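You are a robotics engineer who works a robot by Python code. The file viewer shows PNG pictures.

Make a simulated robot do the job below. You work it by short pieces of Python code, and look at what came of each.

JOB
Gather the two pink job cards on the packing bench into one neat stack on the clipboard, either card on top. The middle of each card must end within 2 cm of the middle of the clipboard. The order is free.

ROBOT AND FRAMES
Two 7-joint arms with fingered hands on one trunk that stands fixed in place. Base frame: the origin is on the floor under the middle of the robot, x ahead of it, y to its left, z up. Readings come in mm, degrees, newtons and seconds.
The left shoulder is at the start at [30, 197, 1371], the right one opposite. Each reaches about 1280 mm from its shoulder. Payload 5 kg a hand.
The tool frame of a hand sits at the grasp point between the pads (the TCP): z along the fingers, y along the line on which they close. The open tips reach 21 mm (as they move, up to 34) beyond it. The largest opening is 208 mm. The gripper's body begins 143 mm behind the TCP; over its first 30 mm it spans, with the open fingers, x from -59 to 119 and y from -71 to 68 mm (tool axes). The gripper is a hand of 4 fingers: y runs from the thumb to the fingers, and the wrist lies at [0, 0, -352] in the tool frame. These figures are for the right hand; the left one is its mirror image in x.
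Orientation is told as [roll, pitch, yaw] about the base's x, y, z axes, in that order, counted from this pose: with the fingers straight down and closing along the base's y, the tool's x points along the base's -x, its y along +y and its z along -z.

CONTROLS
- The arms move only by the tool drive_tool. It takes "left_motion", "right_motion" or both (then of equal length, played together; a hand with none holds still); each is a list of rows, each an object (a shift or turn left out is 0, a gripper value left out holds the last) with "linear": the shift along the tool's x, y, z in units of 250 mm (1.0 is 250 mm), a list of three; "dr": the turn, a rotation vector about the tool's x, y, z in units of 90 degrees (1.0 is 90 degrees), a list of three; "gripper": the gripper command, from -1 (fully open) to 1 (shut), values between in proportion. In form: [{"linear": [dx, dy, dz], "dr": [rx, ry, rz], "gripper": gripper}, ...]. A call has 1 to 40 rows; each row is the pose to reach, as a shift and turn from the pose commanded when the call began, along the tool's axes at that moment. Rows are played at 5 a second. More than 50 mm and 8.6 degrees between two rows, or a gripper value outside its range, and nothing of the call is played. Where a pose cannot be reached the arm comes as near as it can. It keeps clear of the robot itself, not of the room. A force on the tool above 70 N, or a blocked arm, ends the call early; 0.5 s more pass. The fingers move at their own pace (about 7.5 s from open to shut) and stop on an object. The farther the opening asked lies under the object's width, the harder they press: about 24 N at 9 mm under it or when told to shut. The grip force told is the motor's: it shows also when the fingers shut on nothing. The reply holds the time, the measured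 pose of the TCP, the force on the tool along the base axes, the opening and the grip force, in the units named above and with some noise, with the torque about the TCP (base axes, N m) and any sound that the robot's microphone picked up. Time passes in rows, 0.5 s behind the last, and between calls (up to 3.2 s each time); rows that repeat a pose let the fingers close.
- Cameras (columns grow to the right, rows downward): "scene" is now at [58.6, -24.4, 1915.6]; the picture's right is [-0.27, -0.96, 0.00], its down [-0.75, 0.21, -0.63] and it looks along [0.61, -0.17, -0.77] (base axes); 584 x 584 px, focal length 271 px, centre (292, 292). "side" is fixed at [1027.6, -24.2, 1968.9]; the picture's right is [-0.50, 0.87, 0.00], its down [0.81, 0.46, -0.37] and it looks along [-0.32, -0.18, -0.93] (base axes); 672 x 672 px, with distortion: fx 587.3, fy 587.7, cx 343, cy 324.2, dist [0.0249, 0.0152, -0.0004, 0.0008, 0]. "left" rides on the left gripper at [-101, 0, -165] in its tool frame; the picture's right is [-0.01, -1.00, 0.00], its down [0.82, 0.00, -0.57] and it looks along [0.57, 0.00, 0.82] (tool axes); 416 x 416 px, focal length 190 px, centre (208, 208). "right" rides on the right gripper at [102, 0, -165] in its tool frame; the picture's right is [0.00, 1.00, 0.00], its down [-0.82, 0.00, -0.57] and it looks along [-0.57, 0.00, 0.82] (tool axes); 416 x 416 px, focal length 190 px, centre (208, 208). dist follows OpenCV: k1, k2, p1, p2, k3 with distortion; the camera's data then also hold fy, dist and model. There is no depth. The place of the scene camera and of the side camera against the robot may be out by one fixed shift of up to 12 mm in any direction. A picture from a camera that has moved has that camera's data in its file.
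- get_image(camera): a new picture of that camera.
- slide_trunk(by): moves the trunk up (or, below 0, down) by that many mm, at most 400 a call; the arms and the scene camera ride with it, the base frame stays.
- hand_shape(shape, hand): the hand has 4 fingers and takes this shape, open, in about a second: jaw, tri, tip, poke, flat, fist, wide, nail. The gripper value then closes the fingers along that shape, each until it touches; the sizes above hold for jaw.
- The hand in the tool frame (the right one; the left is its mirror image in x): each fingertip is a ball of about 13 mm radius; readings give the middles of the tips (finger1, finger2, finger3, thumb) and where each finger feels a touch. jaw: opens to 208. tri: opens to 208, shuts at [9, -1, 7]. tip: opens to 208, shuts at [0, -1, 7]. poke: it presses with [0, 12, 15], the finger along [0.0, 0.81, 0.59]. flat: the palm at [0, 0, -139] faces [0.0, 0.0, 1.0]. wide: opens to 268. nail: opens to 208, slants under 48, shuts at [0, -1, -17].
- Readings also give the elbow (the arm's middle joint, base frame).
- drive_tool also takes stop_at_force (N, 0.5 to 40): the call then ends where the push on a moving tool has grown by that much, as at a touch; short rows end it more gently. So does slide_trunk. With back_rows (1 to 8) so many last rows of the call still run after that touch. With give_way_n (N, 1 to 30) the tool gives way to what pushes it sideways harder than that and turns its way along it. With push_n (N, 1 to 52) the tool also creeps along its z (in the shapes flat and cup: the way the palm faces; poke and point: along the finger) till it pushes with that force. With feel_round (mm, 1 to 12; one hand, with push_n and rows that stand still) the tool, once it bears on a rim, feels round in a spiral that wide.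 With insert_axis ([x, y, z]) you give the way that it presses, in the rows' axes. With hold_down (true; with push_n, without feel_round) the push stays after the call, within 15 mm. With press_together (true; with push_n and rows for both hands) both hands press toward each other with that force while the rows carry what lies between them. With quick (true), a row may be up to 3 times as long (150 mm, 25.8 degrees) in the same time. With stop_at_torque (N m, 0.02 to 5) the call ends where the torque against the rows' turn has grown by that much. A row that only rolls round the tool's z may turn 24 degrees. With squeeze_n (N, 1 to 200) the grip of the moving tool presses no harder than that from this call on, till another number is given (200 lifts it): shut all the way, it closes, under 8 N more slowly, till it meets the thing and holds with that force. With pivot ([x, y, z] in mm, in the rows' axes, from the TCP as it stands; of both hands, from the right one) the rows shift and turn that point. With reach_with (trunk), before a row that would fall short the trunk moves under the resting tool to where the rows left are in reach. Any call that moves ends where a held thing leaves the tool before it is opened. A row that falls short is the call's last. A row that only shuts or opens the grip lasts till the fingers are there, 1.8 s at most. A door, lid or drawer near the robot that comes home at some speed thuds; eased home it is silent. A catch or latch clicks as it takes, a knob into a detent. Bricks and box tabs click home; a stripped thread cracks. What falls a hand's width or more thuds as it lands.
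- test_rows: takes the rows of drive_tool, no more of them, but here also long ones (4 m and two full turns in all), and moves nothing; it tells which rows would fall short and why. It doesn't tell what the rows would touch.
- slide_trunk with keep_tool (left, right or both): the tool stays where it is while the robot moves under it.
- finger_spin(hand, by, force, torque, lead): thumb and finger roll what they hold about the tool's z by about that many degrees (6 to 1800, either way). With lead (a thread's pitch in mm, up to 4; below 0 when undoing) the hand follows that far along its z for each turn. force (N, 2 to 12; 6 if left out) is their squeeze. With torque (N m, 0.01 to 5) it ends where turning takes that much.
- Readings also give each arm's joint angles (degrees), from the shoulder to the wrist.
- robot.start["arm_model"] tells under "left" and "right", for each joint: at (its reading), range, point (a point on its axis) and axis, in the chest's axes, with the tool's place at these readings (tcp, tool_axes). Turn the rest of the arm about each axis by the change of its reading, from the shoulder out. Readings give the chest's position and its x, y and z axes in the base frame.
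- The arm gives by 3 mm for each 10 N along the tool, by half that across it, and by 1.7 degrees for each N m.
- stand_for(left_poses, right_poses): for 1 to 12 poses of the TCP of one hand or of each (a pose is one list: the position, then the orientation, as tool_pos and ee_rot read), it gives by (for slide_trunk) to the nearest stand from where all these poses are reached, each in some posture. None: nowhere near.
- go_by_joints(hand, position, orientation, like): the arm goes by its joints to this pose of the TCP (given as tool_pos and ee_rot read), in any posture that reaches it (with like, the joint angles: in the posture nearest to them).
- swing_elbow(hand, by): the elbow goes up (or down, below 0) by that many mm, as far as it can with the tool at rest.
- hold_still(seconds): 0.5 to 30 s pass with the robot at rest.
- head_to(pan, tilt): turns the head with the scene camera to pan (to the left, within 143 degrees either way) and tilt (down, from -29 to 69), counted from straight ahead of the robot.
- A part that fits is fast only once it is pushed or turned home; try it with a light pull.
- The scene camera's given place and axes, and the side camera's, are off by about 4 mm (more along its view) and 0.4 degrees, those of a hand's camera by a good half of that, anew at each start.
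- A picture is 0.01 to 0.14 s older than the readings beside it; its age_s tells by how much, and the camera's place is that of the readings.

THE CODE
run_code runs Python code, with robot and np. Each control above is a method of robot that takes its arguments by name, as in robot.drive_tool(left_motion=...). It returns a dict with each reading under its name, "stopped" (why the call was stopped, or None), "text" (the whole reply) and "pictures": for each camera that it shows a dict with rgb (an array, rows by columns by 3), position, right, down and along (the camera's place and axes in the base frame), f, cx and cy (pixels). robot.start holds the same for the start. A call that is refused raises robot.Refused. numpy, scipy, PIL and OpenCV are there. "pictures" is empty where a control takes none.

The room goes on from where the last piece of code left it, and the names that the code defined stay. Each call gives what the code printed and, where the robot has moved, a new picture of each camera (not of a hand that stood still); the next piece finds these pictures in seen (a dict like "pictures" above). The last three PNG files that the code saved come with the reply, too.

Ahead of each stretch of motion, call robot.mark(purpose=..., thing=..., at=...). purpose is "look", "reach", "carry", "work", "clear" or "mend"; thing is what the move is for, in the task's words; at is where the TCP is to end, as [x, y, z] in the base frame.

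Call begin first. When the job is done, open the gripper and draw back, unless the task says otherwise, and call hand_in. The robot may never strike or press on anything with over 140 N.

Request:
begin()

```text
The code runs in /workdir/runs/start0.
time_s: 0.0
left_tool_pos: [626.8, 180.7, 1166.1]
left_ee_rot: [0.0, 0.2, -0.1]
left_ft_force: [1.1, -0.3, 0.1]
left_ft_torque: [-0.03, -0.01, -0.03]
left_opening: 207.9
left_grasp_force: 0.1
left_shape: jaw
left_fingertips: [[-36.6, 116.5, 7.9], [0.9, 117.8, 8.4], [36.9, 117.3, 7.8], [0.2, -120.0, 5.9]]
left_joint angles: [-30.2, 28.9, -30.3, 108.1, -8.0, 47.6, 98.4]
left_elbow: [268.3, 226.2, 1785.7]
right_tool_pos: [577.1, -429.3, 1163.9]
right_ee_rot: [0.0, 0.1, 0.0]
right_ft_force: [-0.5, -0.4, 0.2]
right_ft_torque: [-0.01, -0.03, -0.02]
right_opening: 207.8
right_grasp_force: 0.0
right_shape: jaw
right_fingertips: [[36.9, 115.3, 9.1], [-0.2, 115.8, 9.3], [-37.1, 116.3, 8.7], [-0.1, -119.5, 6.0]]
right_joint angles: [16.9, 17.3, -0.2, 108.5, -24.9, 50.7, -91.7]
right_elbow: [205.7, -398.3, 1771.0]
trunk travel left (down, up): [-224.0, 266.0]
chest position: [5.2, -1.5, 1369.9]
chest axes: [[1.0, 0.0004, -0.0035], [-0.0004, 1.0, 0.0009], [0.0035, -0.0009, 1.0]]
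head pan, tilt: [-15.4, 50.5]
at 0 s; pictures: scene, right, left, side
```

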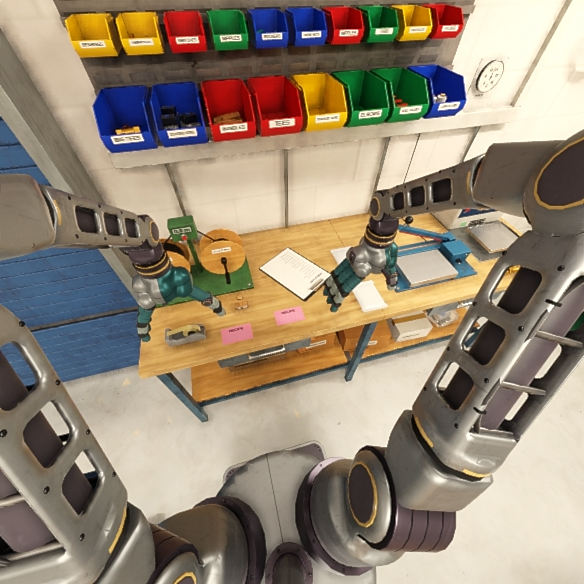

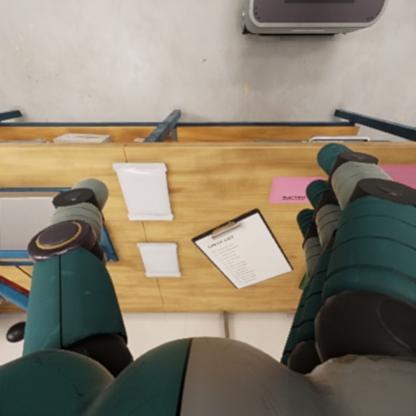

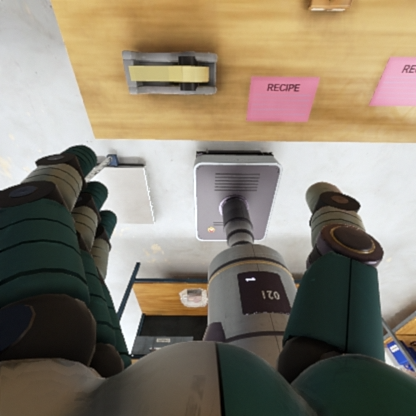

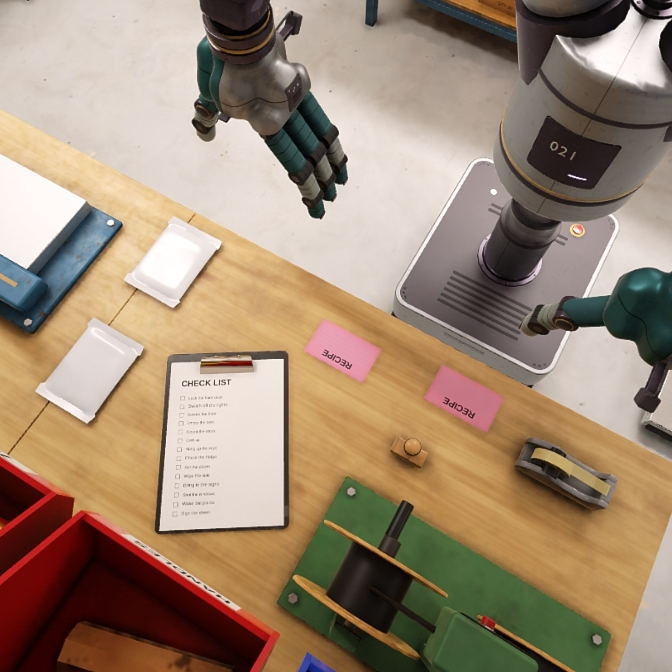

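```python
import numpy as np, cv2, json
from PIL import Image
S=robot.start
print(S.keys())
for k,v in S['pictures'].items():
    print(k,{a:(b if a!='rgb' else b.shape) for a,b in v.items()})
print(S['arm_model'])
def crop(img,box,sc,name):
    im=Image.fromarray(img).crop(box); im=im.resize((im.width*sc,im.height*sc),Image.BICUBIC); im.save(name)
P=S['pictures']
crop(P['side']['rgb'],(130,280,550,560),3,'a.png')
crop(P['scene']['rgb'],(120,200,420,400),4,'b.png')
crop(P['right']['rgb'],(0,0,416,416),2,'c.png')
```

```text
dict_keys(['stopped', 'text', 'time_s', 'left_tool_pos', 'left_ee_rot', 'left_ft_force', 'left_ft_torque', 'left_opening', 'left_grasp_force', 'left_shape', 'left_fingertips', 'left_joint angles', 'left_elbow', 'right_tool_pos', 'right_ee_rot', 'right_ft_force', 'right_ft_torque', 'right_opening', 'right_grasp_force', 'right_shape', 'right_fingertips', 'right_joint angles', 'right_elbow', 'trunk travel left (down, up)', 'chest position', 'chest axes', 'head pan, tilt', 'pictures', 'arm_model'])
scene {'position': array([  58.6,  -24.4, 1915.6]), 'right': array([-2.658e-01, -9.640e-01,  1.000e-04]), 'down': array([-0.7457,  0.2056, -0.6338]), 'along': array([ 0.611 , -0.1686, -0.7735]), 'f': 270.8, 'cx': 292.0, 'cy': 292.0, 'age_s': 0.024, 'rgb': (584, 584, 3)}
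right {'position': array([ 474.9, -430. , 1330.3]), 'right': array([0.0048, 1.    , 0.0011]), 'down': array([ 0.8216, -0.0045,  0.5699]), 'along': array([ 0.5699, -0.0018, -0.8217]), 'f': 189.6, 'cx': 208.0, 'cy': 208.0, 'age_s': 0.047, 'rgb': (416, 416, 3)}
left {'position': array([ 729.3,  182.1, 1330.7]), 'right': array([ 5.5e-03, -1.0e+00, -3.0e-04]), 'down': array([-0.8207, -0.0047,  0.5713]), 'along': array([-0.5713, -0.0029, -0.8207]), 'f': 189.6, 'cx': 208.0, 'cy': 208.0, 'age_s': 0.041, 'rgb': (416, 416, 3)}
side {'position': array([1027.6,  -24.2, 1968.9]), 'right': array([-0.4984,  0.8669,  0.    ]), 'down': array([ 0.8064,  0.4636, -0.3672]), 'along': array([-0.3184, -0.183 , -0.9301]), 'f': 587.3, 'cx': 343.0, 'cy': 324.2, 'fy': 587.7, 'dist': array([ 0.0249,  0.0152, -0.0004,  0.0008,  0.    ]), 'model': 'radial', 'age_s': 0.055, 'rgb': (672, 672, 3)}
{'left': {'at': [-30.16, 28.92, -30.3, 108.07, -8.01, 47.63, 98.42], 'range': [[-129.0, 129.0], [-84.0, 118.0], [-147.0, 147.0], [2.0, 147.0], [-164.0, 164.0], [-115.0, 115.0], [-172.0, 172.0]], 'point': [[25.8, 136.9, -165.5], [25.2, 198.1, 1.6], [84.7, 208.5, 131.8], [262.8, 229.0, 417.9], [395.8, 215.4, 355.0], [616.5, 182.8, 154.0], [616.9, 182.8, 84.0]], 'axis': [[-0.0033, 0.3437, 0.9391], [0.5034, 0.812, -0.2954], [-0.4149, -0.0728, -0.907], [0.0523, 0.9932, -0.1036], [-0.7349, 0.1086, 0.6695], [0.146, 0.9893, -0.0001], [-0.0059, 0.001, 1.0]], 'slides': [False, False, False, False, False, False, False], 'tcp': [618.6, 182.5, -198.2], 'tool_axes': [[-1.0, -0.0004, -0.0059], [-0.0004, 1.0, -0.001], [0.0059, -0.001, -1.0]]}, 'right': {'at': [16.89, 17.33, -0.18, 108.48, -24.93, 50.7, -91.74], 'range': [[-129.0, 129.0], [-84.0, 118.0], [-147.0, 147.0], [2.0, 147.0], [-164.0, 164.0], [-115.0, 115.0], [-172.0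, 172.0]], 'point': [[25.8, -134.8, -165.3], [25.2, -195.7, 2.0], [65.6, -254.2, 126.6], [199.5, -397.7, 401.4], [333.3, -420.0, 343.0], [566.7, -427.1, 154.2], [567.2, -427.2, 84.2]], 'axis': [[0.0033, 0.3421, -0.9397], [0.2893, 0.8992, 0.3283], [0.282, -0.4078, 0.8684], [0.2921, 0.8987, 0.3272], [0.7774, -0.0238, -0.6286], [0.03, 0.9995, -0.0008], [0.0061, -0.0009, -1.0]], 'slides': [False, False, False, False, False, False, False], 'tcp': [568.9, -427.4, -198.0], 'tool_axes': [[-1.0, -0.0004, -0.0061], [-0.0004, 1.0, -0.0009], [0.0061, -0.0009, -1.0]]}}
at 0 s; pictures: a.png, b.png, c.png
```

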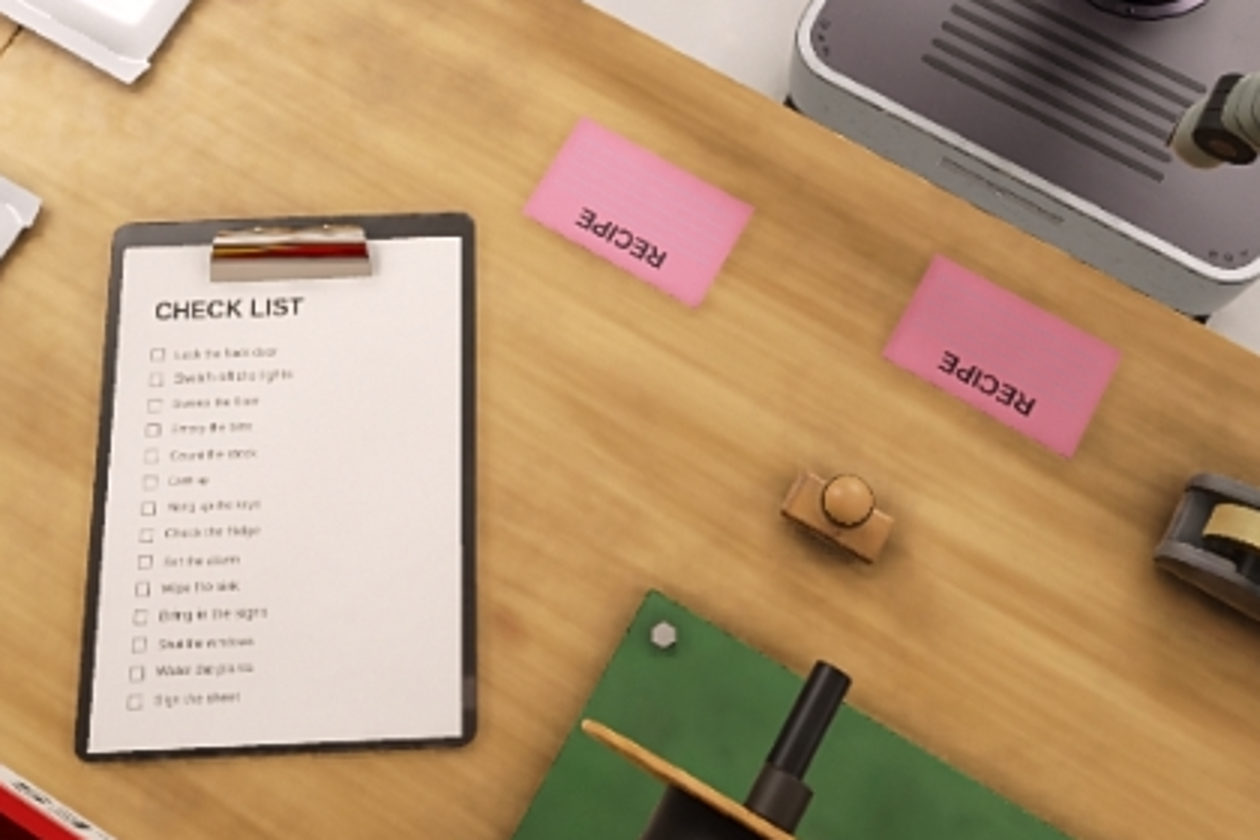

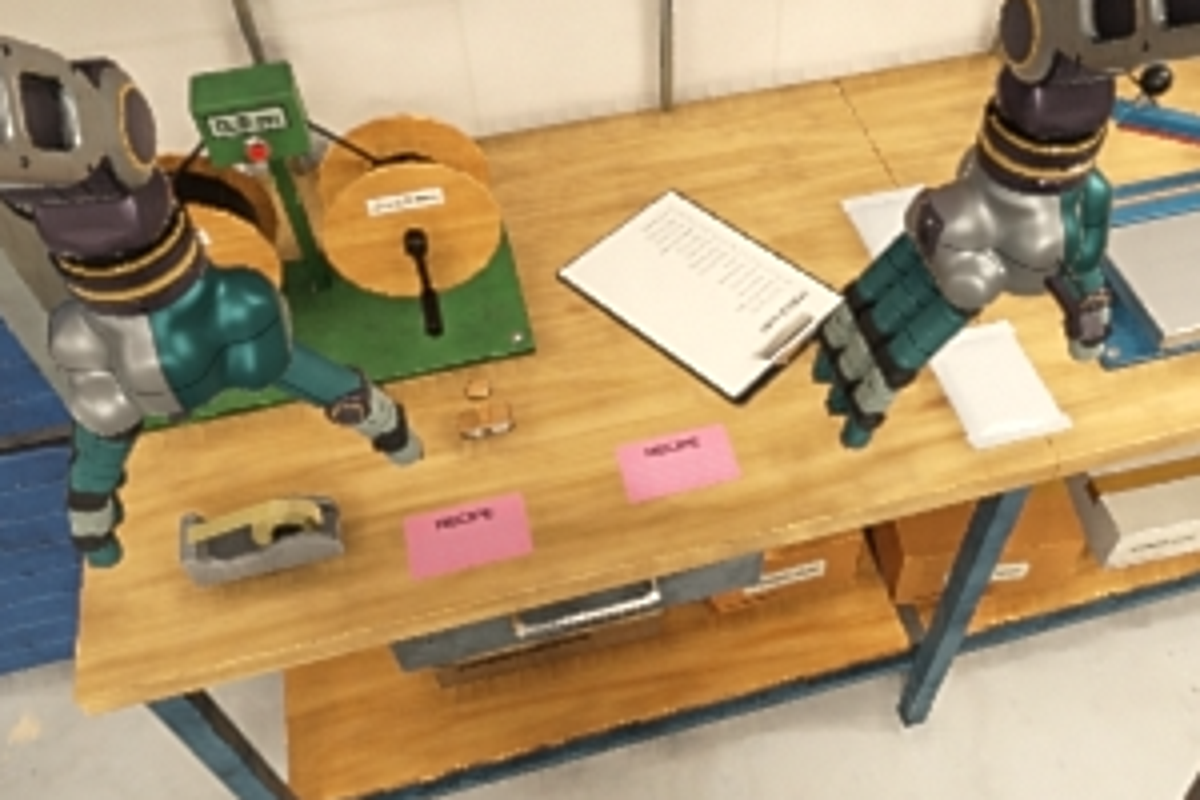

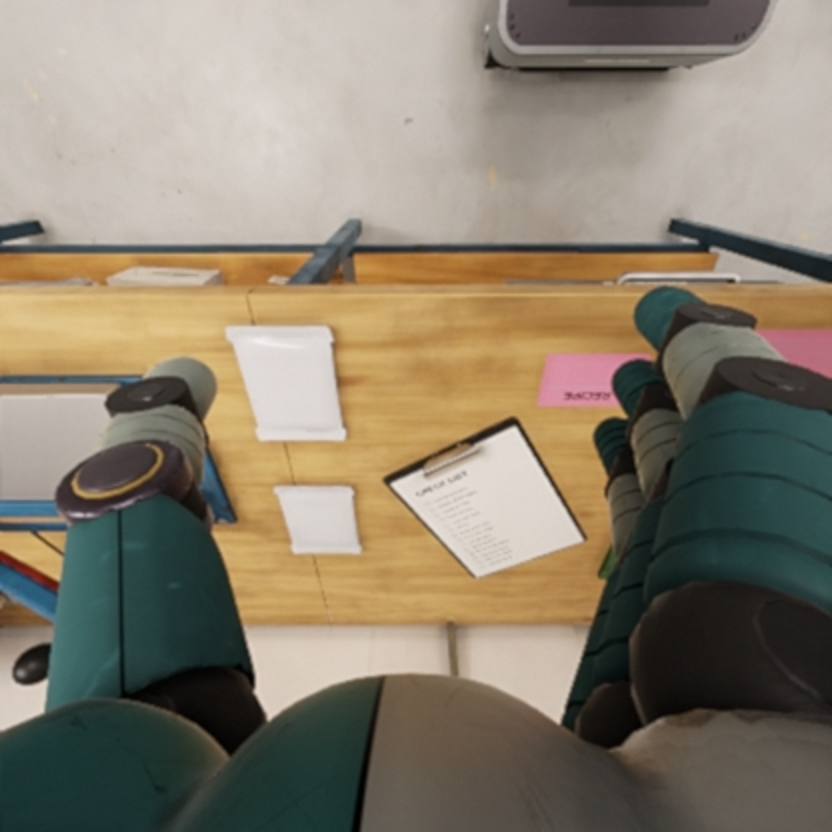

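```python
def ray(c,u,v):
    if 'dist' in c:
        K=np.array([[c['f'],0,c['cx']],[0,c['fy'],c['cy']],[0,0,1]])
        p=cv2.undistortPoints(np.array([[[u,v]]],float),K,np.array(c['dist']))[0,0]
    else: p=((u-c['cx'])/c['f'],(v-c['cy'])/c['f'])
    d=p[0]*c['right']+p[1]*c['down']+c['along']
    return np.array(c['position'],float),d/np.linalg.norm(d)
def onz(c,u,v,z):
    o,d=ray(c,u,v); return o+d*(z-o[2])/d[2]
def proj(c,p):
    q=np.array(p,float)-c['position']; x,y,z=q@c['right'],q@c['down'],q@c['along']
    x/=z;y/=z
    if 'dist' in c:
        k1,k2,p1,p2,k3=c['dist'];r=x*x+y*y;s=1+k1*r+k2*r*r+k3*r**3
        x,y=x*s+2*p1*x*y+p2*(r+2*x*x),y*s+p1*(r+2*y*y)+2*p2*x*y
        return np.array([c['cx']+c['f']*x,c['cy']+c['fy']*y])
    return np.array([c['cx']+c['f']*x,c['cy']+c['f']*y])
def tri(rs):
    A=np.zeros((3,3));b=np.zeros(3)
    for o,d in rs:
        M=np.eye(3)-np.outer(d,d);A+=M;b+=M@o
    p=np.linalg.solve(A,b)
    return p,[np.linalg.norm(np.cross(p-o,d)) for o,d in rs]
def pinkness(img):
    f=img.astype(float); return (f[...,2]-f[...,1])/(f[...,0]+20)*255
from scipy import ndimage as ni
def refine_edge(F,a,b,w=3.0,t0=.12,t1=.88):
    a=np.array(a,float);b=np.array(b,float);L=np.linalg.norm(b-a);t=(b-a)/L;n=np.array([-t[1],t[0]])
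    pts=[]
    s=np.arange(-w,w+.01,.1)
    for k in np.linspace(t0,t1,max(6,int(L))):
        p=a+(b-a)*k; q=p[None]+s[:,None]*n[None]
        val=ni.map_coordinates(F,[q[:,1]-.5,q[:,0]-.5],order=3,mode='nearest',prefilter=True)
        g=np.abs(np.gradient(val)); g=np.clip(g-.5*g.max(),0,None)
        pts.append(p+n*(g*s).sum()/g.sum())
    pts=np.array(pts)
    v=cv2.fitLine(pts.astype(np.float32),cv2.DIST_HUBER,0,.01,.01).ravel()
    return v[2:].astype(float),v[:2].astype(float)
def isect(l1,l2):
    t=np.linalg.solve(np.array([l1[1],-l2[1]]).T,l2[0]-l1[0]);return l1[0]+l1[1]*t[0]
def refine_quad(F,q,w=3.0):
    q=np.array(q,float)
    for it in range(2):
        L=[refine_edge(F,q[i],q[(i+1)%4],w) for i in range(4)]
        q=np.array([isect(L[i-1],L[i]) for i in range(4)])
    return q
np.set_printoptions(precision=1,suppress=True)
# order: near-right, near-left, far-left, far-right (robot view)
sd=P['side'];sc=P['scene'];lf=P['left'];rt=P['right']
def fs(p): return np.array(p)/3+[130,280]
def fc(p): return np.array(p)/4+[120,200]
A_sd=refine_quad(pinkness(sd['rgb']),fs([[583,116],[756,208],[698,310],[523,212]]))
B_sd=refine_quad(pinkness(sd['rgb']),fs([[937,254],[1122,353],[1070,459],[882,354]]))
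A_sc=refine_quad(pinkness(sc['rgb']),fc([[743,477],[632,504],[615,447],[722,423]]))
B_sc=refine_quad(pinkness(sc['rgb']),fc([[534,552],[414,580],[403,518],[522,491]]))
B_lf=refine_quad(pinkness(lf['rgb']),[[308,122],[247,121],[250,76],[321,77]])
print(A_sd,B_sd,A_sc,B_sc,B_lf)
for i in range(4): print('A',*tri([ray(sd,*A_sd[i]),ray(sc,*A_sc[i])]))
for i in range(4): print('B',*tri([ray(sd,*B_sd[i]),ray(sc,*B_sc[i])]))
for i in range(4): print('B3',*tri([ray(sd,*B_sd[i]),ray(sc,*B_sc[i]),ray(lf,*B_lf[i])]))
crop(lf['rgb'],(200,0,416,160),5,'a.png')
crop(rt['rgb'],(170,130,416,310),5,'b.png')
```

```text
[[324.1 318.4]
 [381.9 349.5]
 [362.1 383.3]
 [303.6 350.9]] [[442.  364.1]
 [504.5 397.3]
 [486.8 433.5]
 [423.6 398.7]] [[305.7 319.4]
 [277.4 326.2]
 [273.4 311.7]
 [300.8 305.5]] [[253.8 338.2]
 [222.9 345.4]
 [220.5 329.4]
 [250.5 322.9]] [[307.6 122.3]
 [246.  121.2]
 [251.   76.3]
 [320.4  77.1]]
A [ 677.9 -262.2  923.4] [np.float64(4.942241105310253), np.float64(4.942241105310402)]
A [ 677.3 -135.5  922.3] [np.float64(5.498063309052443), np.float64(5.498063309052435)]
A [ 753.9 -135.6  925. ] [np.float64(5.414606586408694), np.float64(5.414606586408654)]
A [ 754.3 -262.2  925.4] [np.float64(4.475131790724243), np.float64(4.47513179072426)]
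B [646.4 -25.9 921.7] [np.float64(4.442827413768969), np.float64(4.442827413768963)]
B [646.4 101.1 921.9] [np.float64(4.87436172922443), np.float64(4.874361729224429)]
B [723.5 101.4 924.7] [np.float64(5.598988289812426), np.float64(5.5989882898123735)]
B [723.1 -25.7 924.1] [np.float64(4.465981274811948), np.float64(4.465981274811948)]
B3 [649.2 -24.4 915.2] [np.float64(7.617441568775234), np.float64(3.1291487363669463), np.float64(5.208206212032228)]
B3 [649.8 102.8 916.8] [np.float64(7.700563570925568), np.float64(3.928152781221915), np.float64(5.5761455043686485)]
B3 [725.9 103.1 921.5] [np.float64(7.646245514194591), np.float64(4.317179905671574), np.float64(4.298403101738126)]
B3 [725.7 -23.8 918. ] [np.float64(7.650754070510994), np.float64(2.83258978617585), np.float64(5.230314862031858)]
at 0 s; pictures: a.png, b.png
```

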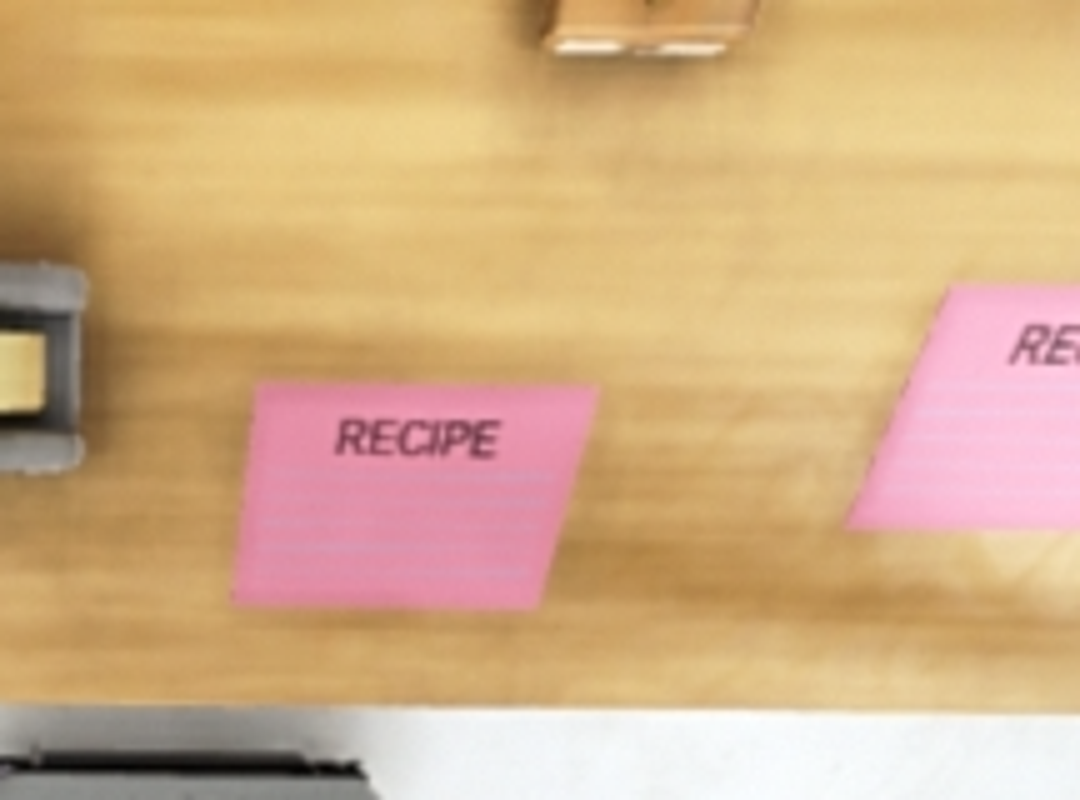

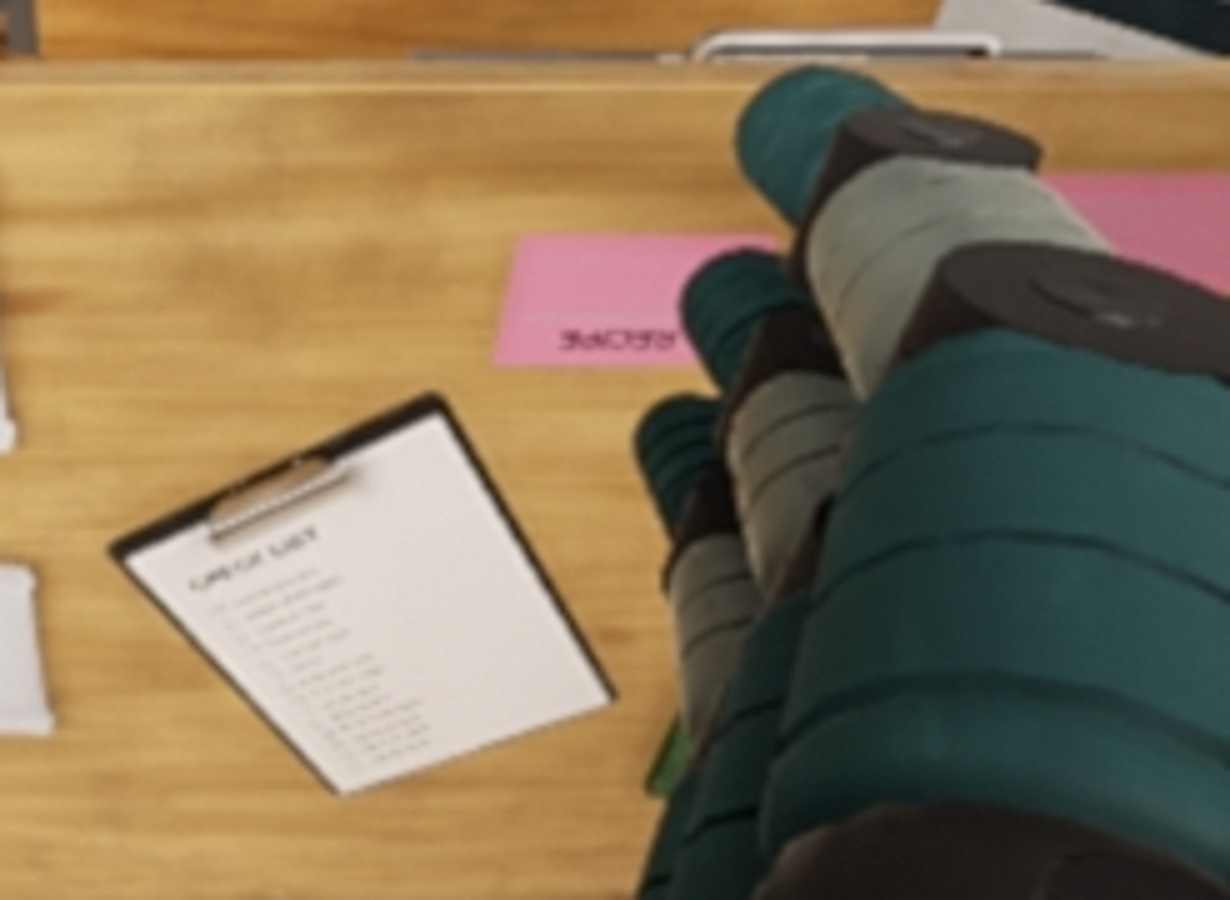

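```python
def avg(cam,n=4):
    ps=[robot.get_image(camera=cam)['pictures'][cam] for _ in range(n)]
    c=dict(ps[-1]); c['rgb']=np.mean([p['rgb'].astype(float) for p in ps],0).round().astype(np.uint8)
    for k in ('position','right','down','along'): c[k]=np.mean([p[k] for p in ps],0)
    return c
crop(sc['rgb'],(200,320,340,390),8,'a.png')
crop(sc['rgb'],(110,230,420,350),4,'b.png')
crop(sd['rgb'],(170,0,400,240),4,'c.png')
gray=lambda im: im.astype(float).mean(2)
blue=lambda im: im[...,2].astype(float)
red=lambda im: im[...,0].astype(float)
# clipboard outer corners
C_sd=refine_quad(red(sd['rgb']),fs([[113,224],[474,211],[476,744],[74,763]]),w=1.8)
print(C_sd)
for z in (915,920,925):
    q=np.array([onz(sd,*p,z) for p in C_sd]);print(z,q,q.mean(0),[np.linalg.norm(q[i]-q[i-1]) for i in range(4)])
E_sd=refine_edge(blue(sd['rgb']),(230,231),(385,312),w=4)
E_sd2=refine_edge(blue(sd['rgb']),(545,392),(660,451),w=4)
E_lf=refine_edge(blue(lf['rgb']),(100,139),(410,143),w=4)
for z in (910,915,920):
    print(z,[onz(sd,*(E[0]+E[1]*t),z) for E in (E_sd,E_sd2) for t in (-40,40)],[onz(lf,*(E_lf[0]+E_lf[1]*t),z) for t in (-140,140)])
    q=np.array([onz(lf,*p,z) for p in B_lf]);print(q,[np.linalg.norm(q[i]-q[i-1]) for i in range(4)])
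```

```text
[[167.9 354.4]
 [288.6 350.5]
 [289.  529.1]
 [154.3 534.5]]
915 [[ 884.7 -487.6  915. ]
 [ 764.6 -294.3  915. ]
 [1035.3 -125.2  915. ]
 [1154.7 -317.4  915. ]] [ 959.8 -306.1  915. ] [np.float64(319.12472585721014), np.float64(227.49804473353666), np.float64(319.2026281370715), np.float64(226.33698303171886)]
920 [[ 885.3 -485.4  920. ]
 [ 765.9 -293.1  920. ]
 [1035.2 -124.7  920. ]
 [1154.1 -316.1  920. ]] [ 960.1 -304.8  920. ] [np.float64(317.61070780114585), np.float64(226.41872959579337), np.float64(317.6882404905343), np.float64(225.2631762994306)]
925 [[ 886.  -483.2  925. ]
 [ 767.1 -291.8  925. ]
 [1035.2 -124.2  925. ]
 [1153.5 -314.7  925. ]] [ 960.4 -303.5  925. ] [np.float64(316.09668974508185), np.float64(225.33941445805002), np.float64(316.1738528439974), np.float64(224.18936956714242)]
910 [array([ 601.8, -435.3,  910. ]), array([ 602.1, -268.9,  910. ]), array([603.1, 171.2, 910. ]), array([602.5, 306.1, 910. ])] [array([616.4, 362.7, 910. ]), array([ 612. , -246.1,  910. ])]
[[652.4 -23.1 910. ]
 [653.8 103.9 910. ]
 [729.2 103.8 910. ]
 [728.8 -22.9 910. ]] [np.float64(76.36052748802778), np.float64(126.98958749411835), np.float64(75.4517328655855), np.float64(126.72146649970442)]
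915 [array([ 603.8, -433.4,  915. ]), array([ 604.1, -267.8,  915. ]), array([605.1, 170.3, 915. ]), array([604.5, 304.5, 915. ])] [array([617.7, 360.6, 915. ]), array([ 613.4, -241. ,  915. ])]
[[653.3 -20.6 915. ]
 [654.7 104.9 915. ]
 [729.2 104.7 915. ]
 [728.8 -20.5 915. ]] [np.float64(75.45298615824368), np.float64(125.48032213288566), np.float64(74.5549925177655), np.float64(125.21538774406257)]
920 [array([ 605.9, -431.4,  920. ]), array([ 606.1, -266.6,  920. ]), array([607.1, 169.4, 920. ]), array([606.5, 303. , 920. ])] [array([619.1, 358.5, 920. ]), array([ 614.8, -235.9,  920. ])]
[[654.2 -18.2 920. ]
 [655.6 105.8 920. ]
 [729.2 105.7 920. ]
 [728.8 -18.1 920. ]] [np.float64(74.54544482845957), np.float64(123.97105677165295), np.float64(73.65825216994526), np.float64(123.70930898842073)]
at 0 s; pictures: a.png, b.png, c.png
```

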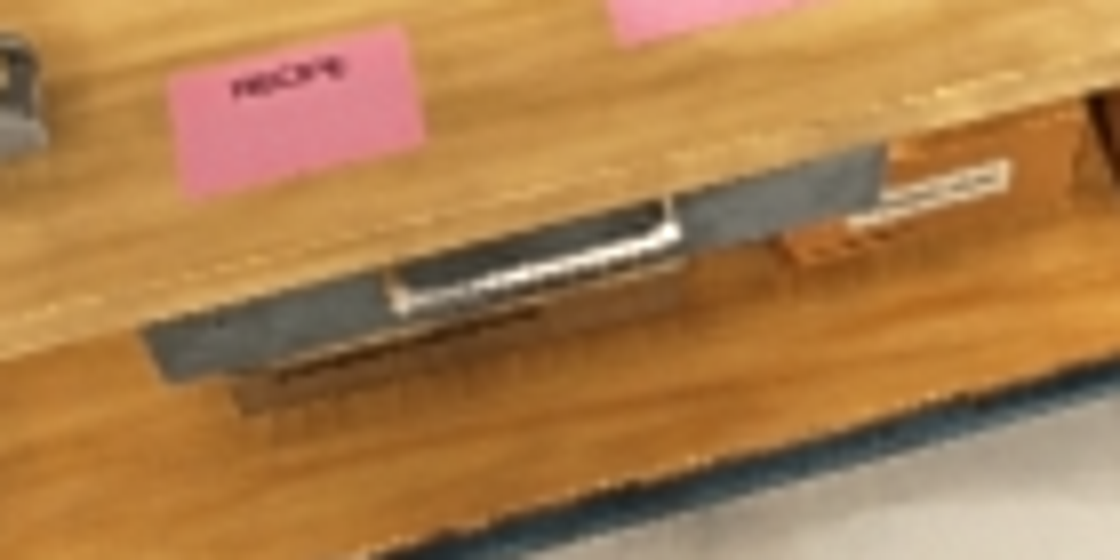

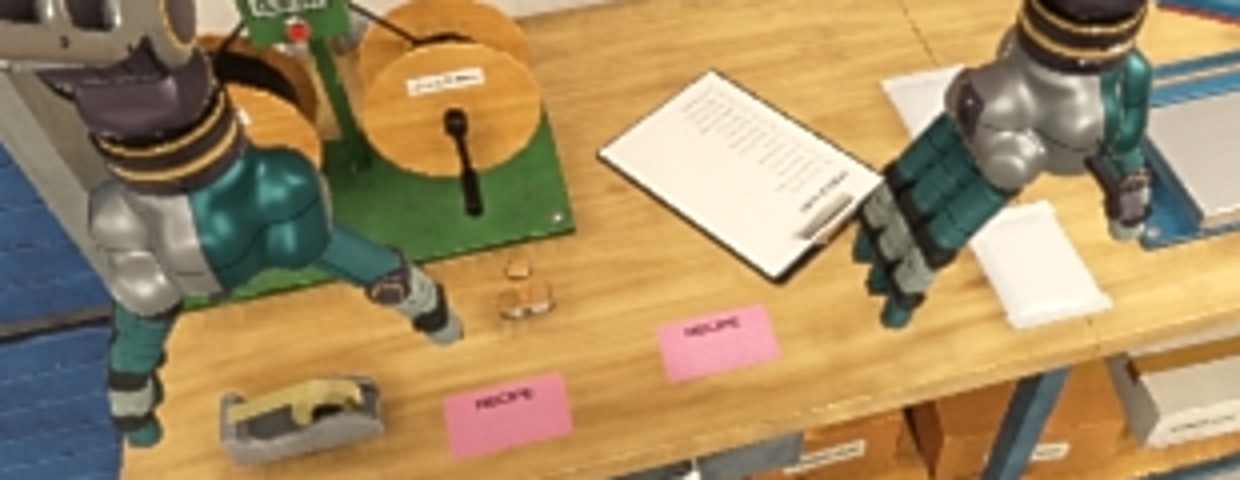

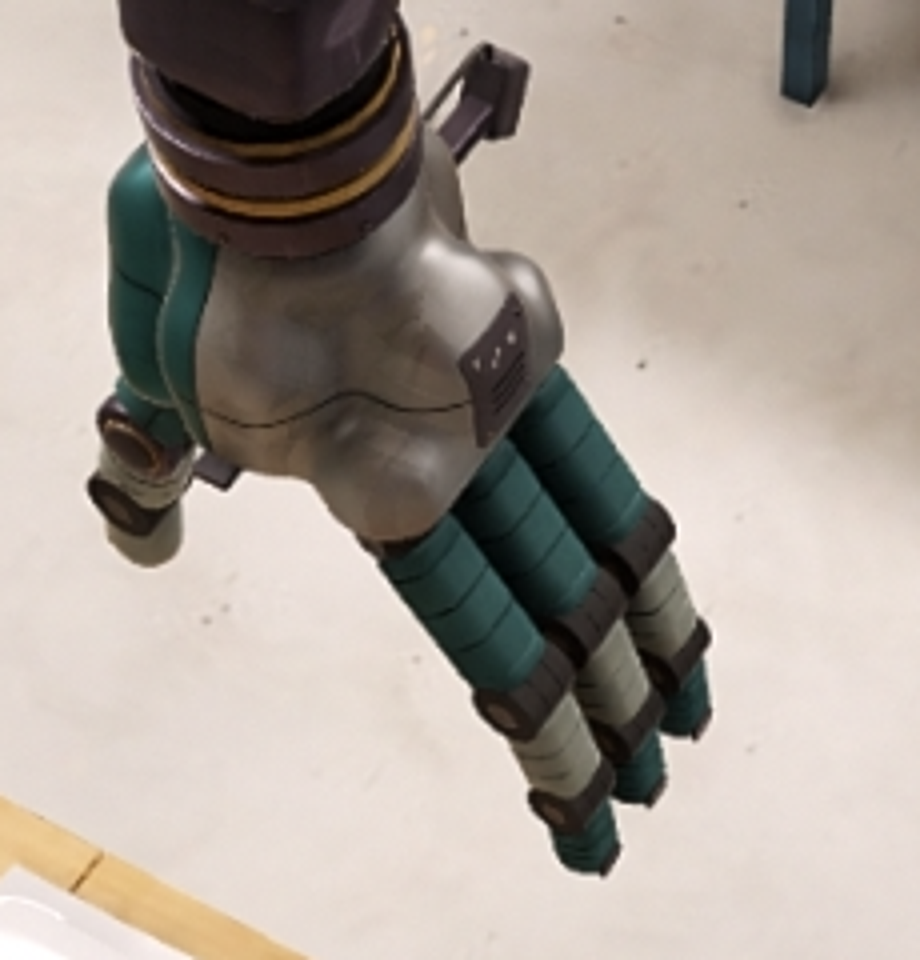

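```python
from scipy.optimize import least_squares
from scipy.spatial.transform import Rotation as R, Slerp
def adj(c,d):
    c=dict(c);M=R.from_rotvec(np.radians(d[3:6])).as_matrix()
    c['position']=c['position']+d[:3]
    for k in ('right','down','along'): c[k]=M@c[k]
    return c
def rect(cx,cy,yaw,w,l,z):
    a=np.radians(yaw);u=np.array([np.cos(a),np.sin(a),0]);v=np.array([-np.sin(a),np.cos(a),0]);c=np.array([cx,cy,z])
    return np.array([c-u*w/2-v*l/2,c-u*w/2+v*l/2,c+u*w/2+v*l/2,c+u*w/2-v*l/2])
fr=lambda p: np.array(p)/5+[170,130]
fl=lambda p: np.array(p)/5+[200,0]
# white sheet corners
W_sd=refine_quad(blue(sd['rgb']),fs([[124,249],[460,237],[461,735],[88,753]]),w=1.8)
W_rt=refine_quad(blue(rt['rgb']),fr([[123,559],[440,412],[611,701],[342,795]]),w=1.8)
W_sc=fc([[843,299],[735,398],[560,273],[670,193]])
print(W_sd,W_rt)
E_rt=[fr([50,87]),fr([700,85])]
obs=[('sd','A',range(4),A_sd),('sc','A',range(4),A_sc),('sd','B',range(4),B_sd),('sc','B',range(4),B_sc),('lf','B',range(4),B_lf),
('lf','A',[1,2],fl([[845,528],[952,283]])),('rt','A',[0,3],fr([[519,235],[493,365]])),
('sd','W',range(4),W_sd),('rt','W',range(4),W_rt),('sc','W',[1,2,3],W_sc[1:])]
cams0=dict(sd=sd,sc=sc,lf=lf,rt=rt)
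def unpack(x):
    cs={k:adj(cams0[k],x[6*i:6*i+6]) for i,k in enumerate(cams0)}
    zt=x[24];w,l=x[25:27]
    G=dict(A=rect(*x[27:30],w,l,zt+.5),B=rect(*x[30:33],w,l,zt+.5),W=rect(*x[33:38],zt+x[38]))
    return cs,zt,G
def res(x,zfix=None):
    cs,zt,G=unpack(x);r=[]
    for c,n,idx,uv in obs:
        for i,p in zip(idx,uv): r+=list((proj(cs[c],G[n][i])-p)/.4)
    for c,pts in (('sd',[E[0]+E[1]*t for E in (E_sd,E_sd2) for t in (-40,40)]),('lf',[E_lf[0]+E_lf[1]*t for t in (-140,140)])):
        for p in pts:
            q=onz(cs[c],*p,zt-1);r.append((q[0]-x[39]-x[40]*q[1]/1000)/.7)
    for i,s in enumerate([(7,.3),(7,.3),(2,.2),(2,.2)]):
        r+=list(x[6*i:6*i+3]/s[0])+list(x[6*i+3:6*i+6]/s[1])
    r+=list((x[0:3]-x[6:9])/6)
    r.append((x[38]-4)/2)
    if zfix: r.append((zt-zfix)/.7)
    return np.array(r)
x0=np.r_[np.zeros(24),912,76,127,718,-199,0,688,39,0,965,-303,32,297,210,4,610,0]
sol=least_squares(res,x0);x=sol.x
print(sol.cost,x[:24].reshape(4,6).round(2).tolist(),x[24:]);print(np.sqrt(np.diag(np.linalg.inv(sol.jac.T@sol.jac)))[24:])
cs,zt,G=unpack(x)
q=np.array([onz(cs['sd'],*p,zt+3) for p in C_sd]);print('clip',q,q.mean(0))
f8=lambda p: np.array(p)/8+[200,320]
print('handle',tri([ray(cs['sc'],*f8([672,232])),ray(cs['rt'],*fr([708,40]))]),tri([ray(cs['sc'],*f8([400,303])),ray(cs['rt'],*fr([990,40]))]))
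print('stamp top',tri([ray(cs['sc'],*fc([478,385])),ray(cs['sd'],*fs([847,498]))]))
print('crank end',tri([ray(cs['sc'],*fc([434,328])),ray(cs['sd'],*fs([833,668]))]))
print('tape',[onz(cs['sd'],*p,zt+30) for p in [(527,437),(516,466),(615,478),(605,509)]])
print('bin rim',tri([ray(cs['sc'],*(206,121)),ray(cs['sd'],278,632)]),tri([ray(cs['sc'],*(258,117)),ray(cs['sd'],278,632)]),tri([ray(cs['sc'],*(304,113)),ray(cs['sd'],82,512)]),tri([ray(cs['sc'],*(255,117)),ray(cs['sd'],82,512)]))
crop(sc['rgb'],(80,50,480,290),3,'a.png')
```

```text
[[171.7 362.6]
 [283.8 359.1]
 [283.9 525.5]
 [159.2 530.9]] [[194.5 241.9]
 [258.  212.5]
 [292.3 270.3]
 [238.5 289. ]]
11.579713770260895 [[2.69, 2.47, 0.21, 0.03, -0.35, -0.18], [-2.02, 0.21, -0.62, -0.18, 0.25, -0.3], [-1.4, -0.7, 0.07, 0.06, 0.09, 0.09], [1.34, 0.48, -0.03, 0.02, -0.05, -0.06]] [ 903.    77.1  128.6  719.1 -203.4   -0.1  688.7   37.9   -0.2  972.5
 -303.1   31.9  299.7  212.5    1.4  609.7    4.6]
[2.8 0.5 0.6 1.8 1.8 0.3 1.8 1.8 0.2 2.4 2.1 0.2 1.4 1.2 1.1 1.8 2.6]
clip [[ 891.4 -487.8  906. ]
 [ 771.2 -292.5  906. ]
 [1044.3 -123.1  906. ]
 [1164.2 -317.6  906. ]] [ 967.8 -305.2  906. ]
handle (array([ 615.6, -149.5,  802.6]), [np.float64(0.8860935040560538), np.float64(0.8860935040557848)]) (array([617.1,   6.4, 798. ]), [np.float64(0.25850470029473005), np.float64(0.2585047002945356)])
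stamp top (array([829.3,  -5.6, 976.4]), [np.float64(0.1271762808715478), np.float64(0.127176280871553)])
crank end (array([915.2,  29.1, 988. ]), [np.float64(0.5916384201838237), np.float64(0.5916384201838423)])
tape [array([706.8, 161.8, 933. ]), array([762.2, 165.1, 933. ]), array([697. , 317.8, 933. ]), array([753.2, 320.9, 933. ])]
bin rim (array([1086.6,  -29.2, 1580.5]), [np.float64(5.466097792125168), np.float64(5.466097792125168)]) (array([1073.2, -113.1, 1585.2]), [np.float64(79.57594823682004), np.float64(79.57594823681995)]) (array([1083.5, -276.1, 1553.9]), [np.float64(83.43604302830812), np.float64(83.436043028308)]) (array([1091.6, -183.2, 1575.3]), [np.float64(3.6100655320375212), np.float64(3.610065532037472)])
at 0 s; pictures: a.png
```

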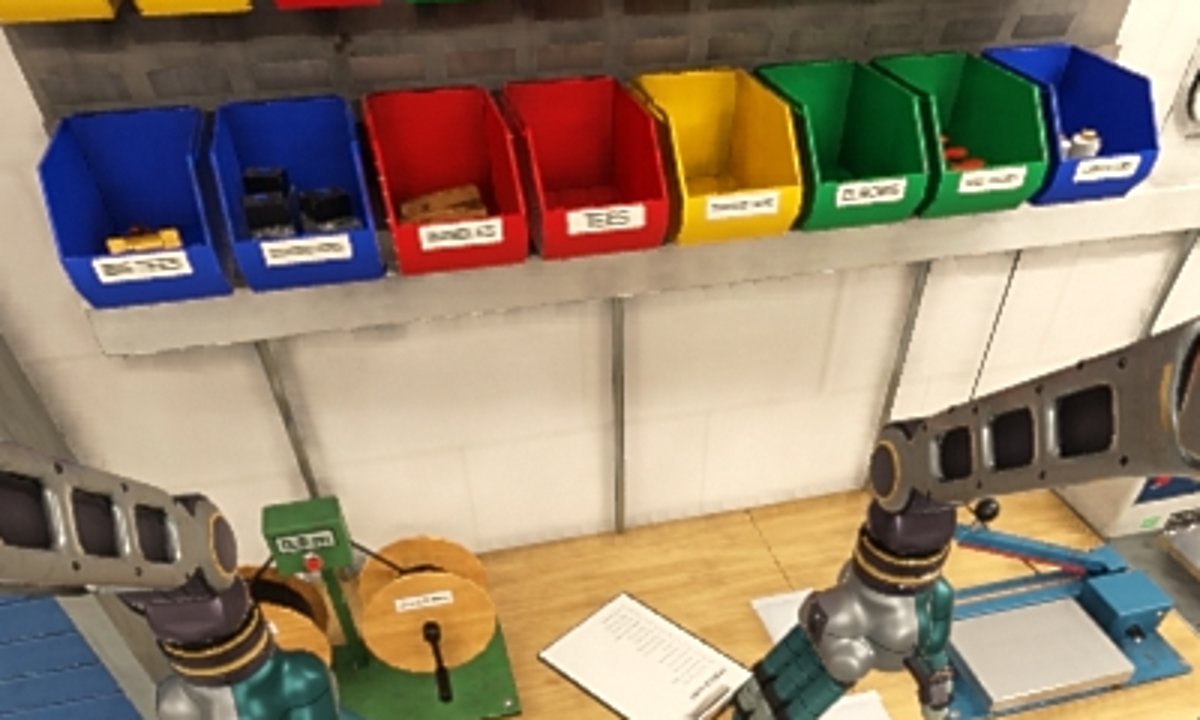

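```python
R0=R.from_matrix(np.diag([-1.,1,-1]))
def rot_of(e): return R.from_euler('xyz',e,degrees=True)*R0
def eul_of(r): return (r*R0.inv()).as_euler('xyz',degrees=True)
def Rax(z,y):
    z=np.array(z,float);z/=np.linalg.norm(z);y=np.array(y,float);y-=z*(y@z);y/=np.linalg.norm(y)
    return R.from_matrix(np.array([np.cross(y,z),y,z]).T)
def Rp(pitch,yaw=0):  # fingers on top, thumb below, pointing ahead & down by pitch
    return R.from_euler('z',yaw,degrees=True)*R.from_euler('y',pitch,degrees=True)*Rax([1,0,0],[0,0,1])
cmd={h:[np.array(S[h+'_tool_pos'],float),rot_of(S[h+'_ee_rot'])] for h in ('left','right')}
def torow(h,p,r,g=None):
    p0,r0=cmd[h]
    d={'linear':(r0.inv().apply(np.array(p,float)-p0)/250).tolist(),'dr':((r0.inv()*r).as_rotvec()/(np.pi/2)).tolist()}
    if g is not None: d['gripper']=float(np.clip(g,-1,1))
    return d
for tgt in ([590,-203,908],[590,38,908]):
  for pitch,yaw in ((0,0),(0,20),(10,0)):
    rows=[torow('right',np.array(tgt)-[60,0,0],Rp(pitch,yaw)),torow('right',tgt,Rp(pitch,yaw)),torow('right',np.array(tgt)+[0,0,100],Rp(15,yaw)),torow('right',[950,-315,960],Rp(45,32))]
    print(tgt,pitch,yaw,robot.test_rows(right_motion=rows)['text'])
print(robot.stand_for(right_poses=[[530,-203,908,*eul_of(Rp(0))],[590,-203,908,*eul_of(Rp(0))],[530,38,908,*eul_of(Rp(0))],[950,-315,960,*eul_of(Rp(45,32))]])['text'])
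print(eul_of(Rp(0)))
```

```text
[590, -203, 908] 0 0 every row is in reach
right fingertips at the last pose, as now bent (base frame): [[1004.0, -236.0, 1040.0], [1024.0, -267.0, 1040.0], [1044.0, -299.0, 1040.0], [882.0, -356.0, 875.0]]
[590, -203, 908] 0 20 every row is in reach
right fingertips at the last pose, as now bent (base frame): [[1004.0, -236.0, 1040.0], [1024.0, -267.0, 1040.0], [1044.0, -299.0, 1040.0], [882.0, -356.0, 875.0]]
[590, -203, 908] 10 0 right hand would fall short: row 1 (row 1: joint 4 at its end (1 is at the shoulder); short by 122.0 mm and 41.0 degrees; another posture of the arm reaches the last pose; with reach_with the robot looks for a place from which the rows are in reach)
right fingertips at the last pose, as now bent (base frame): [[1004.0, -236.0, 1040.0], [1024.0, -267.0, 1040.0], [1044.0, -299.0, 1040.0], [882.0, -356.0, 875.0]]
[590, 38, 908] 0 0 right hand would fall short: row 1, 2, 3, 4 (row 1: joint 4 at its end (1 is at the shoulder); short by 293.0 mm and 66.0 degrees; another posture of the arm reaches the last pose; with reach_with the robot looks for a place from which the rows are in reach)
right fingertips at the last pose, as now bent (base frame): [[1004.0, -236.0, 1040.0], [1024.0, -267.0, 1040.0], [1044.0, -299.0, 1040.0], [882.0, -356.0, 875.0]]
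[590, 38, 908] 0 20 right hand would fall short: row 1 (row 1: the arm would meet the robot's body; short by 6.0 mm and 1.0 degrees; another posture of the arm reaches the last pose; with reach_with the robot looks for a place from which the rows are in reach)
right fingertips at the last pose, as now bent (base frame): [[1004.0, -236.0, 1040.0], [1024.0, -267.0, 1040.0], [1044.0, -299.0, 1040.0], [882.0, -356.0, 875.0]]
[590, 38, 908] 10 0 right hand would fall short: row 1, 2, 3, 4 (row 1: joint 4 at its end (1 is at the shoulder); short by 285.0 mm and 61.0 degrees; another posture of the arm reaches the last pose; with reach_with the robot looks for a place from which the rows are in reach)
right fingertips at the last pose, as now bent (base frame): [[1004.0, -236.0, 1040.0], [1024.0, -267.0, 1040.0], [1044.0, -299.0, 1040.0], [882.0, -356.0, 875.0]]
by: None
[ 90.   0. -90.]
at 0 s; pictures: scene, side
```

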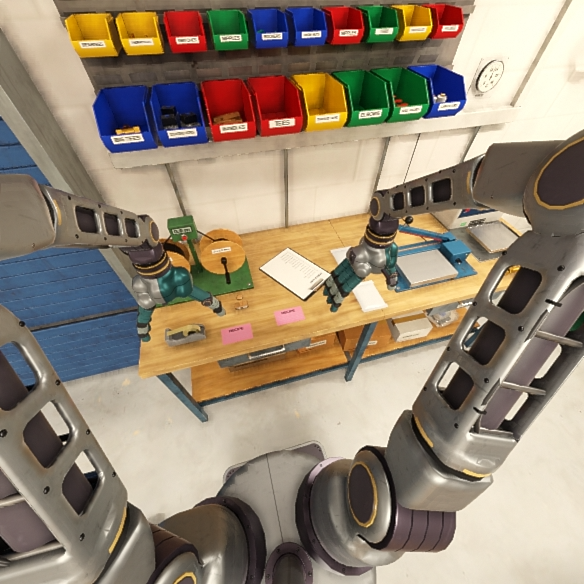

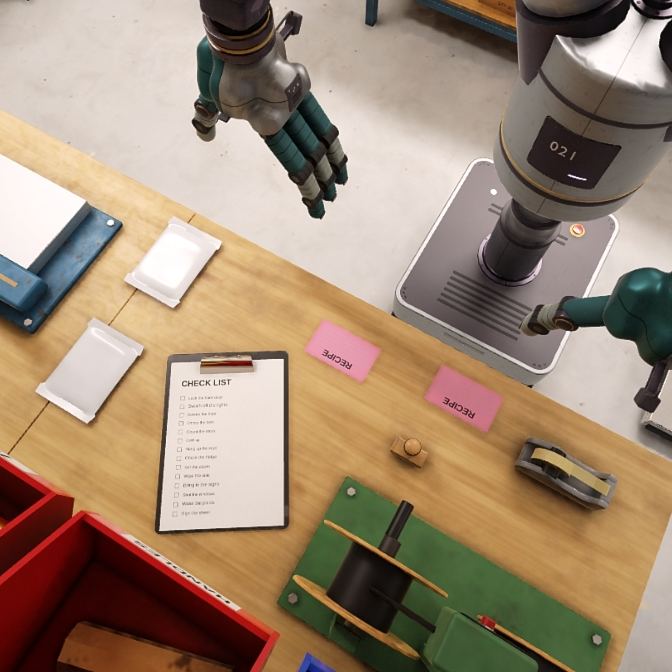

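```python
def short(t): 
    s=t['text'].split('\n')[0]; return s[:170]
for y in (38,-100,-203,-280,-350):
  for yaw in (0,15,30,45):
    tgt=np.array([590,y,908.]);r=Rp(0,yaw);back=r.apply([0,0,-50])
    rows=[torow('right',[520,-400,1050],Slerp([0,1],R.concatenate([cmd['right'][1],r]))(.6)),torow('right',tgt+back,r),torow('right',tgt,r),torow('right',tgt+[0,0,100],Rp(15,yaw)),torow('right',[950,-315,960],Rp(45,32))]
    print(y,yaw,short(robot.test_rows(right_motion=rows)))
```

```text
38 0 right hand would fall short: row 2, 3, 4 (row 2: joint 4 at its end (1 is at the shoulder); short by 358.0 mm and 38.0 degrees; another posture of the arm reaches the las
38 15 right hand would fall short: row 2 (row 2: the arm would meet the robot's body; short by 29.0 mm and 3.0 degrees; another posture of the arm reaches the last pose; with r
38 30 every row is in reach
38 45 every row is in reach
-100 0 right hand would fall short: row 2 (row 2: the arm would meet the robot's body; short by 19.0 mm and 3.0 degrees; another posture of the arm reaches the last pose; with r
-100 15 every row is in reach
-100 30 every row is in reach
-100 45 every row is in reach
-203 0 every row is in reach
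-203 15 every row is in reach
-203 30 every row is in reach
-203 45 every row is in reach
-280 0 every row is in reach
-280 15 every row is in reach
-280 30 every row is in reach
-280 45 every row is in reach
-350 0 every row is in reach
-350 15 every row is in reach
-350 30 every row is in reach
-350 45 every row is in reach
at 0 s; pictures: scene, side
```

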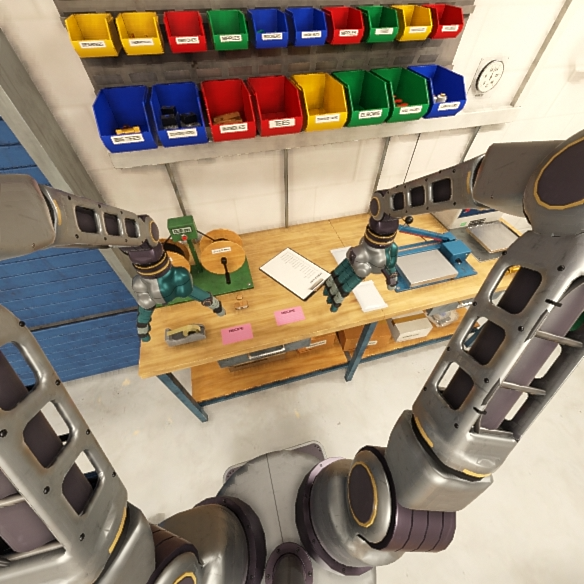

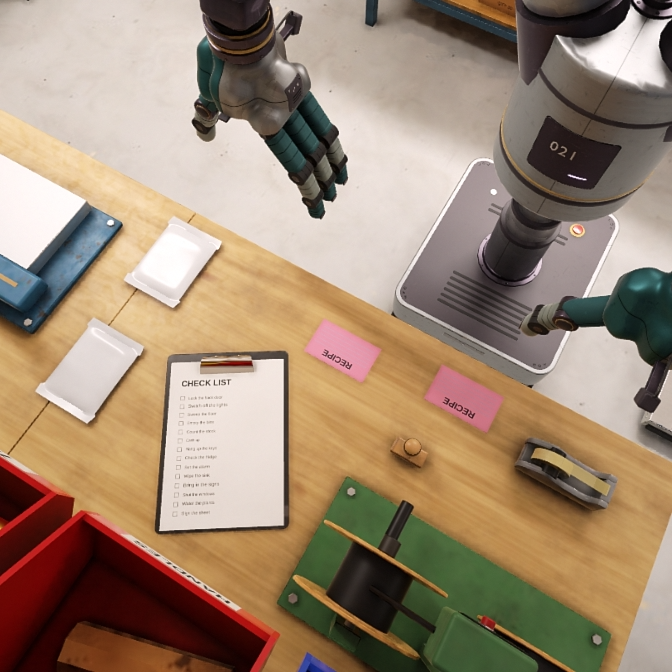

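```python
from math import comb
last=S
def sync(r):
    global last
    last=r
    for h in ('left','right'):
        if h+'_tool_pos' in r: cmd[h]=[np.array(r[h+'_tool_pos'],float),rot_of(r[h+'_ee_rot'])]
def gv(op): return 1-2*op/208.
def ease(n):
    t=np.arange(1,n+1)/n; return .5-.5*np.cos(np.pi*t)
def bez(ps,s):
    ps=np.array(ps,float);n=len(ps)-1
    return sum(comb(n,i)*(1-s)**(n-i)*s**i*ps[i] for i in range(n+1))
def path(h,ps,r1,n,g=None,rs=lambda s:s):
    p0,r0=cmd[h];sl=Slerp([0,1],R.concatenate([r0,r1]))
    return [(bez([p0,*ps],s),sl(float(np.clip(rs(s),0,1))),g) for s in ease(n)]
def rows(h,pp):
    p,r=cmd[h];mp=mr=0
    for q,s,g in pp:
        mp=max(mp,np.linalg.norm(q-p));mr=max(mr,np.degrees((r.inv()*s).magnitude()));p,r=q,s
    print(h,'rows',len(pp),'max step',round(mp,1),round(mr,1))
    return [torow(h,*a) for a in pp]
def drive(**k):
    r=robot.drive_tool(**k);sync(r);print(r['text']);return r
a=np.radians(8)
RL=Rax([-np.sin(a),0,-np.cos(a)],[1,0,0])
tipL=np.array([0,23,11.])
ZT=906
pL=np.array([736,-203,ZT+14+28])-RL.apply(tipL)
pR=np.array([535,-203,912.])
lr=rows('left',path('left',[[700,50,1150],pL+[0,0,130],pL],RL,32,gv(20)))
rr=rows('right',path('right',[[530,-430,1080],[520,-330,930],pR],Rp(0),32,gv(36),rs=lambda s:s*1.1))
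print(pL,robot.test_rows(left_motion=lr,right_motion=rr)['text'])
```

```text
left rows 32 max step 26.1 4.4
right rows 32 max step 19.2 6.5
[ 714.8 -203.   962.1] every row is in reach
left fingertips at the last pose, as now bent (base frame): [[830.0, -239.0, 940.0], [830.0, -202.0, 940.0], [830.0, -165.0, 940.0], [595.0, -202.0, 974.0]]
right fingertips at the last pose, as now bent (base frame): [[543.0, -165.0, 1031.0], [543.0, -202.0, 1031.0], [543.0, -239.0, 1031.0], [540.0, -202.0, 796.0]]
at 0 s; pictures: scene, side
```

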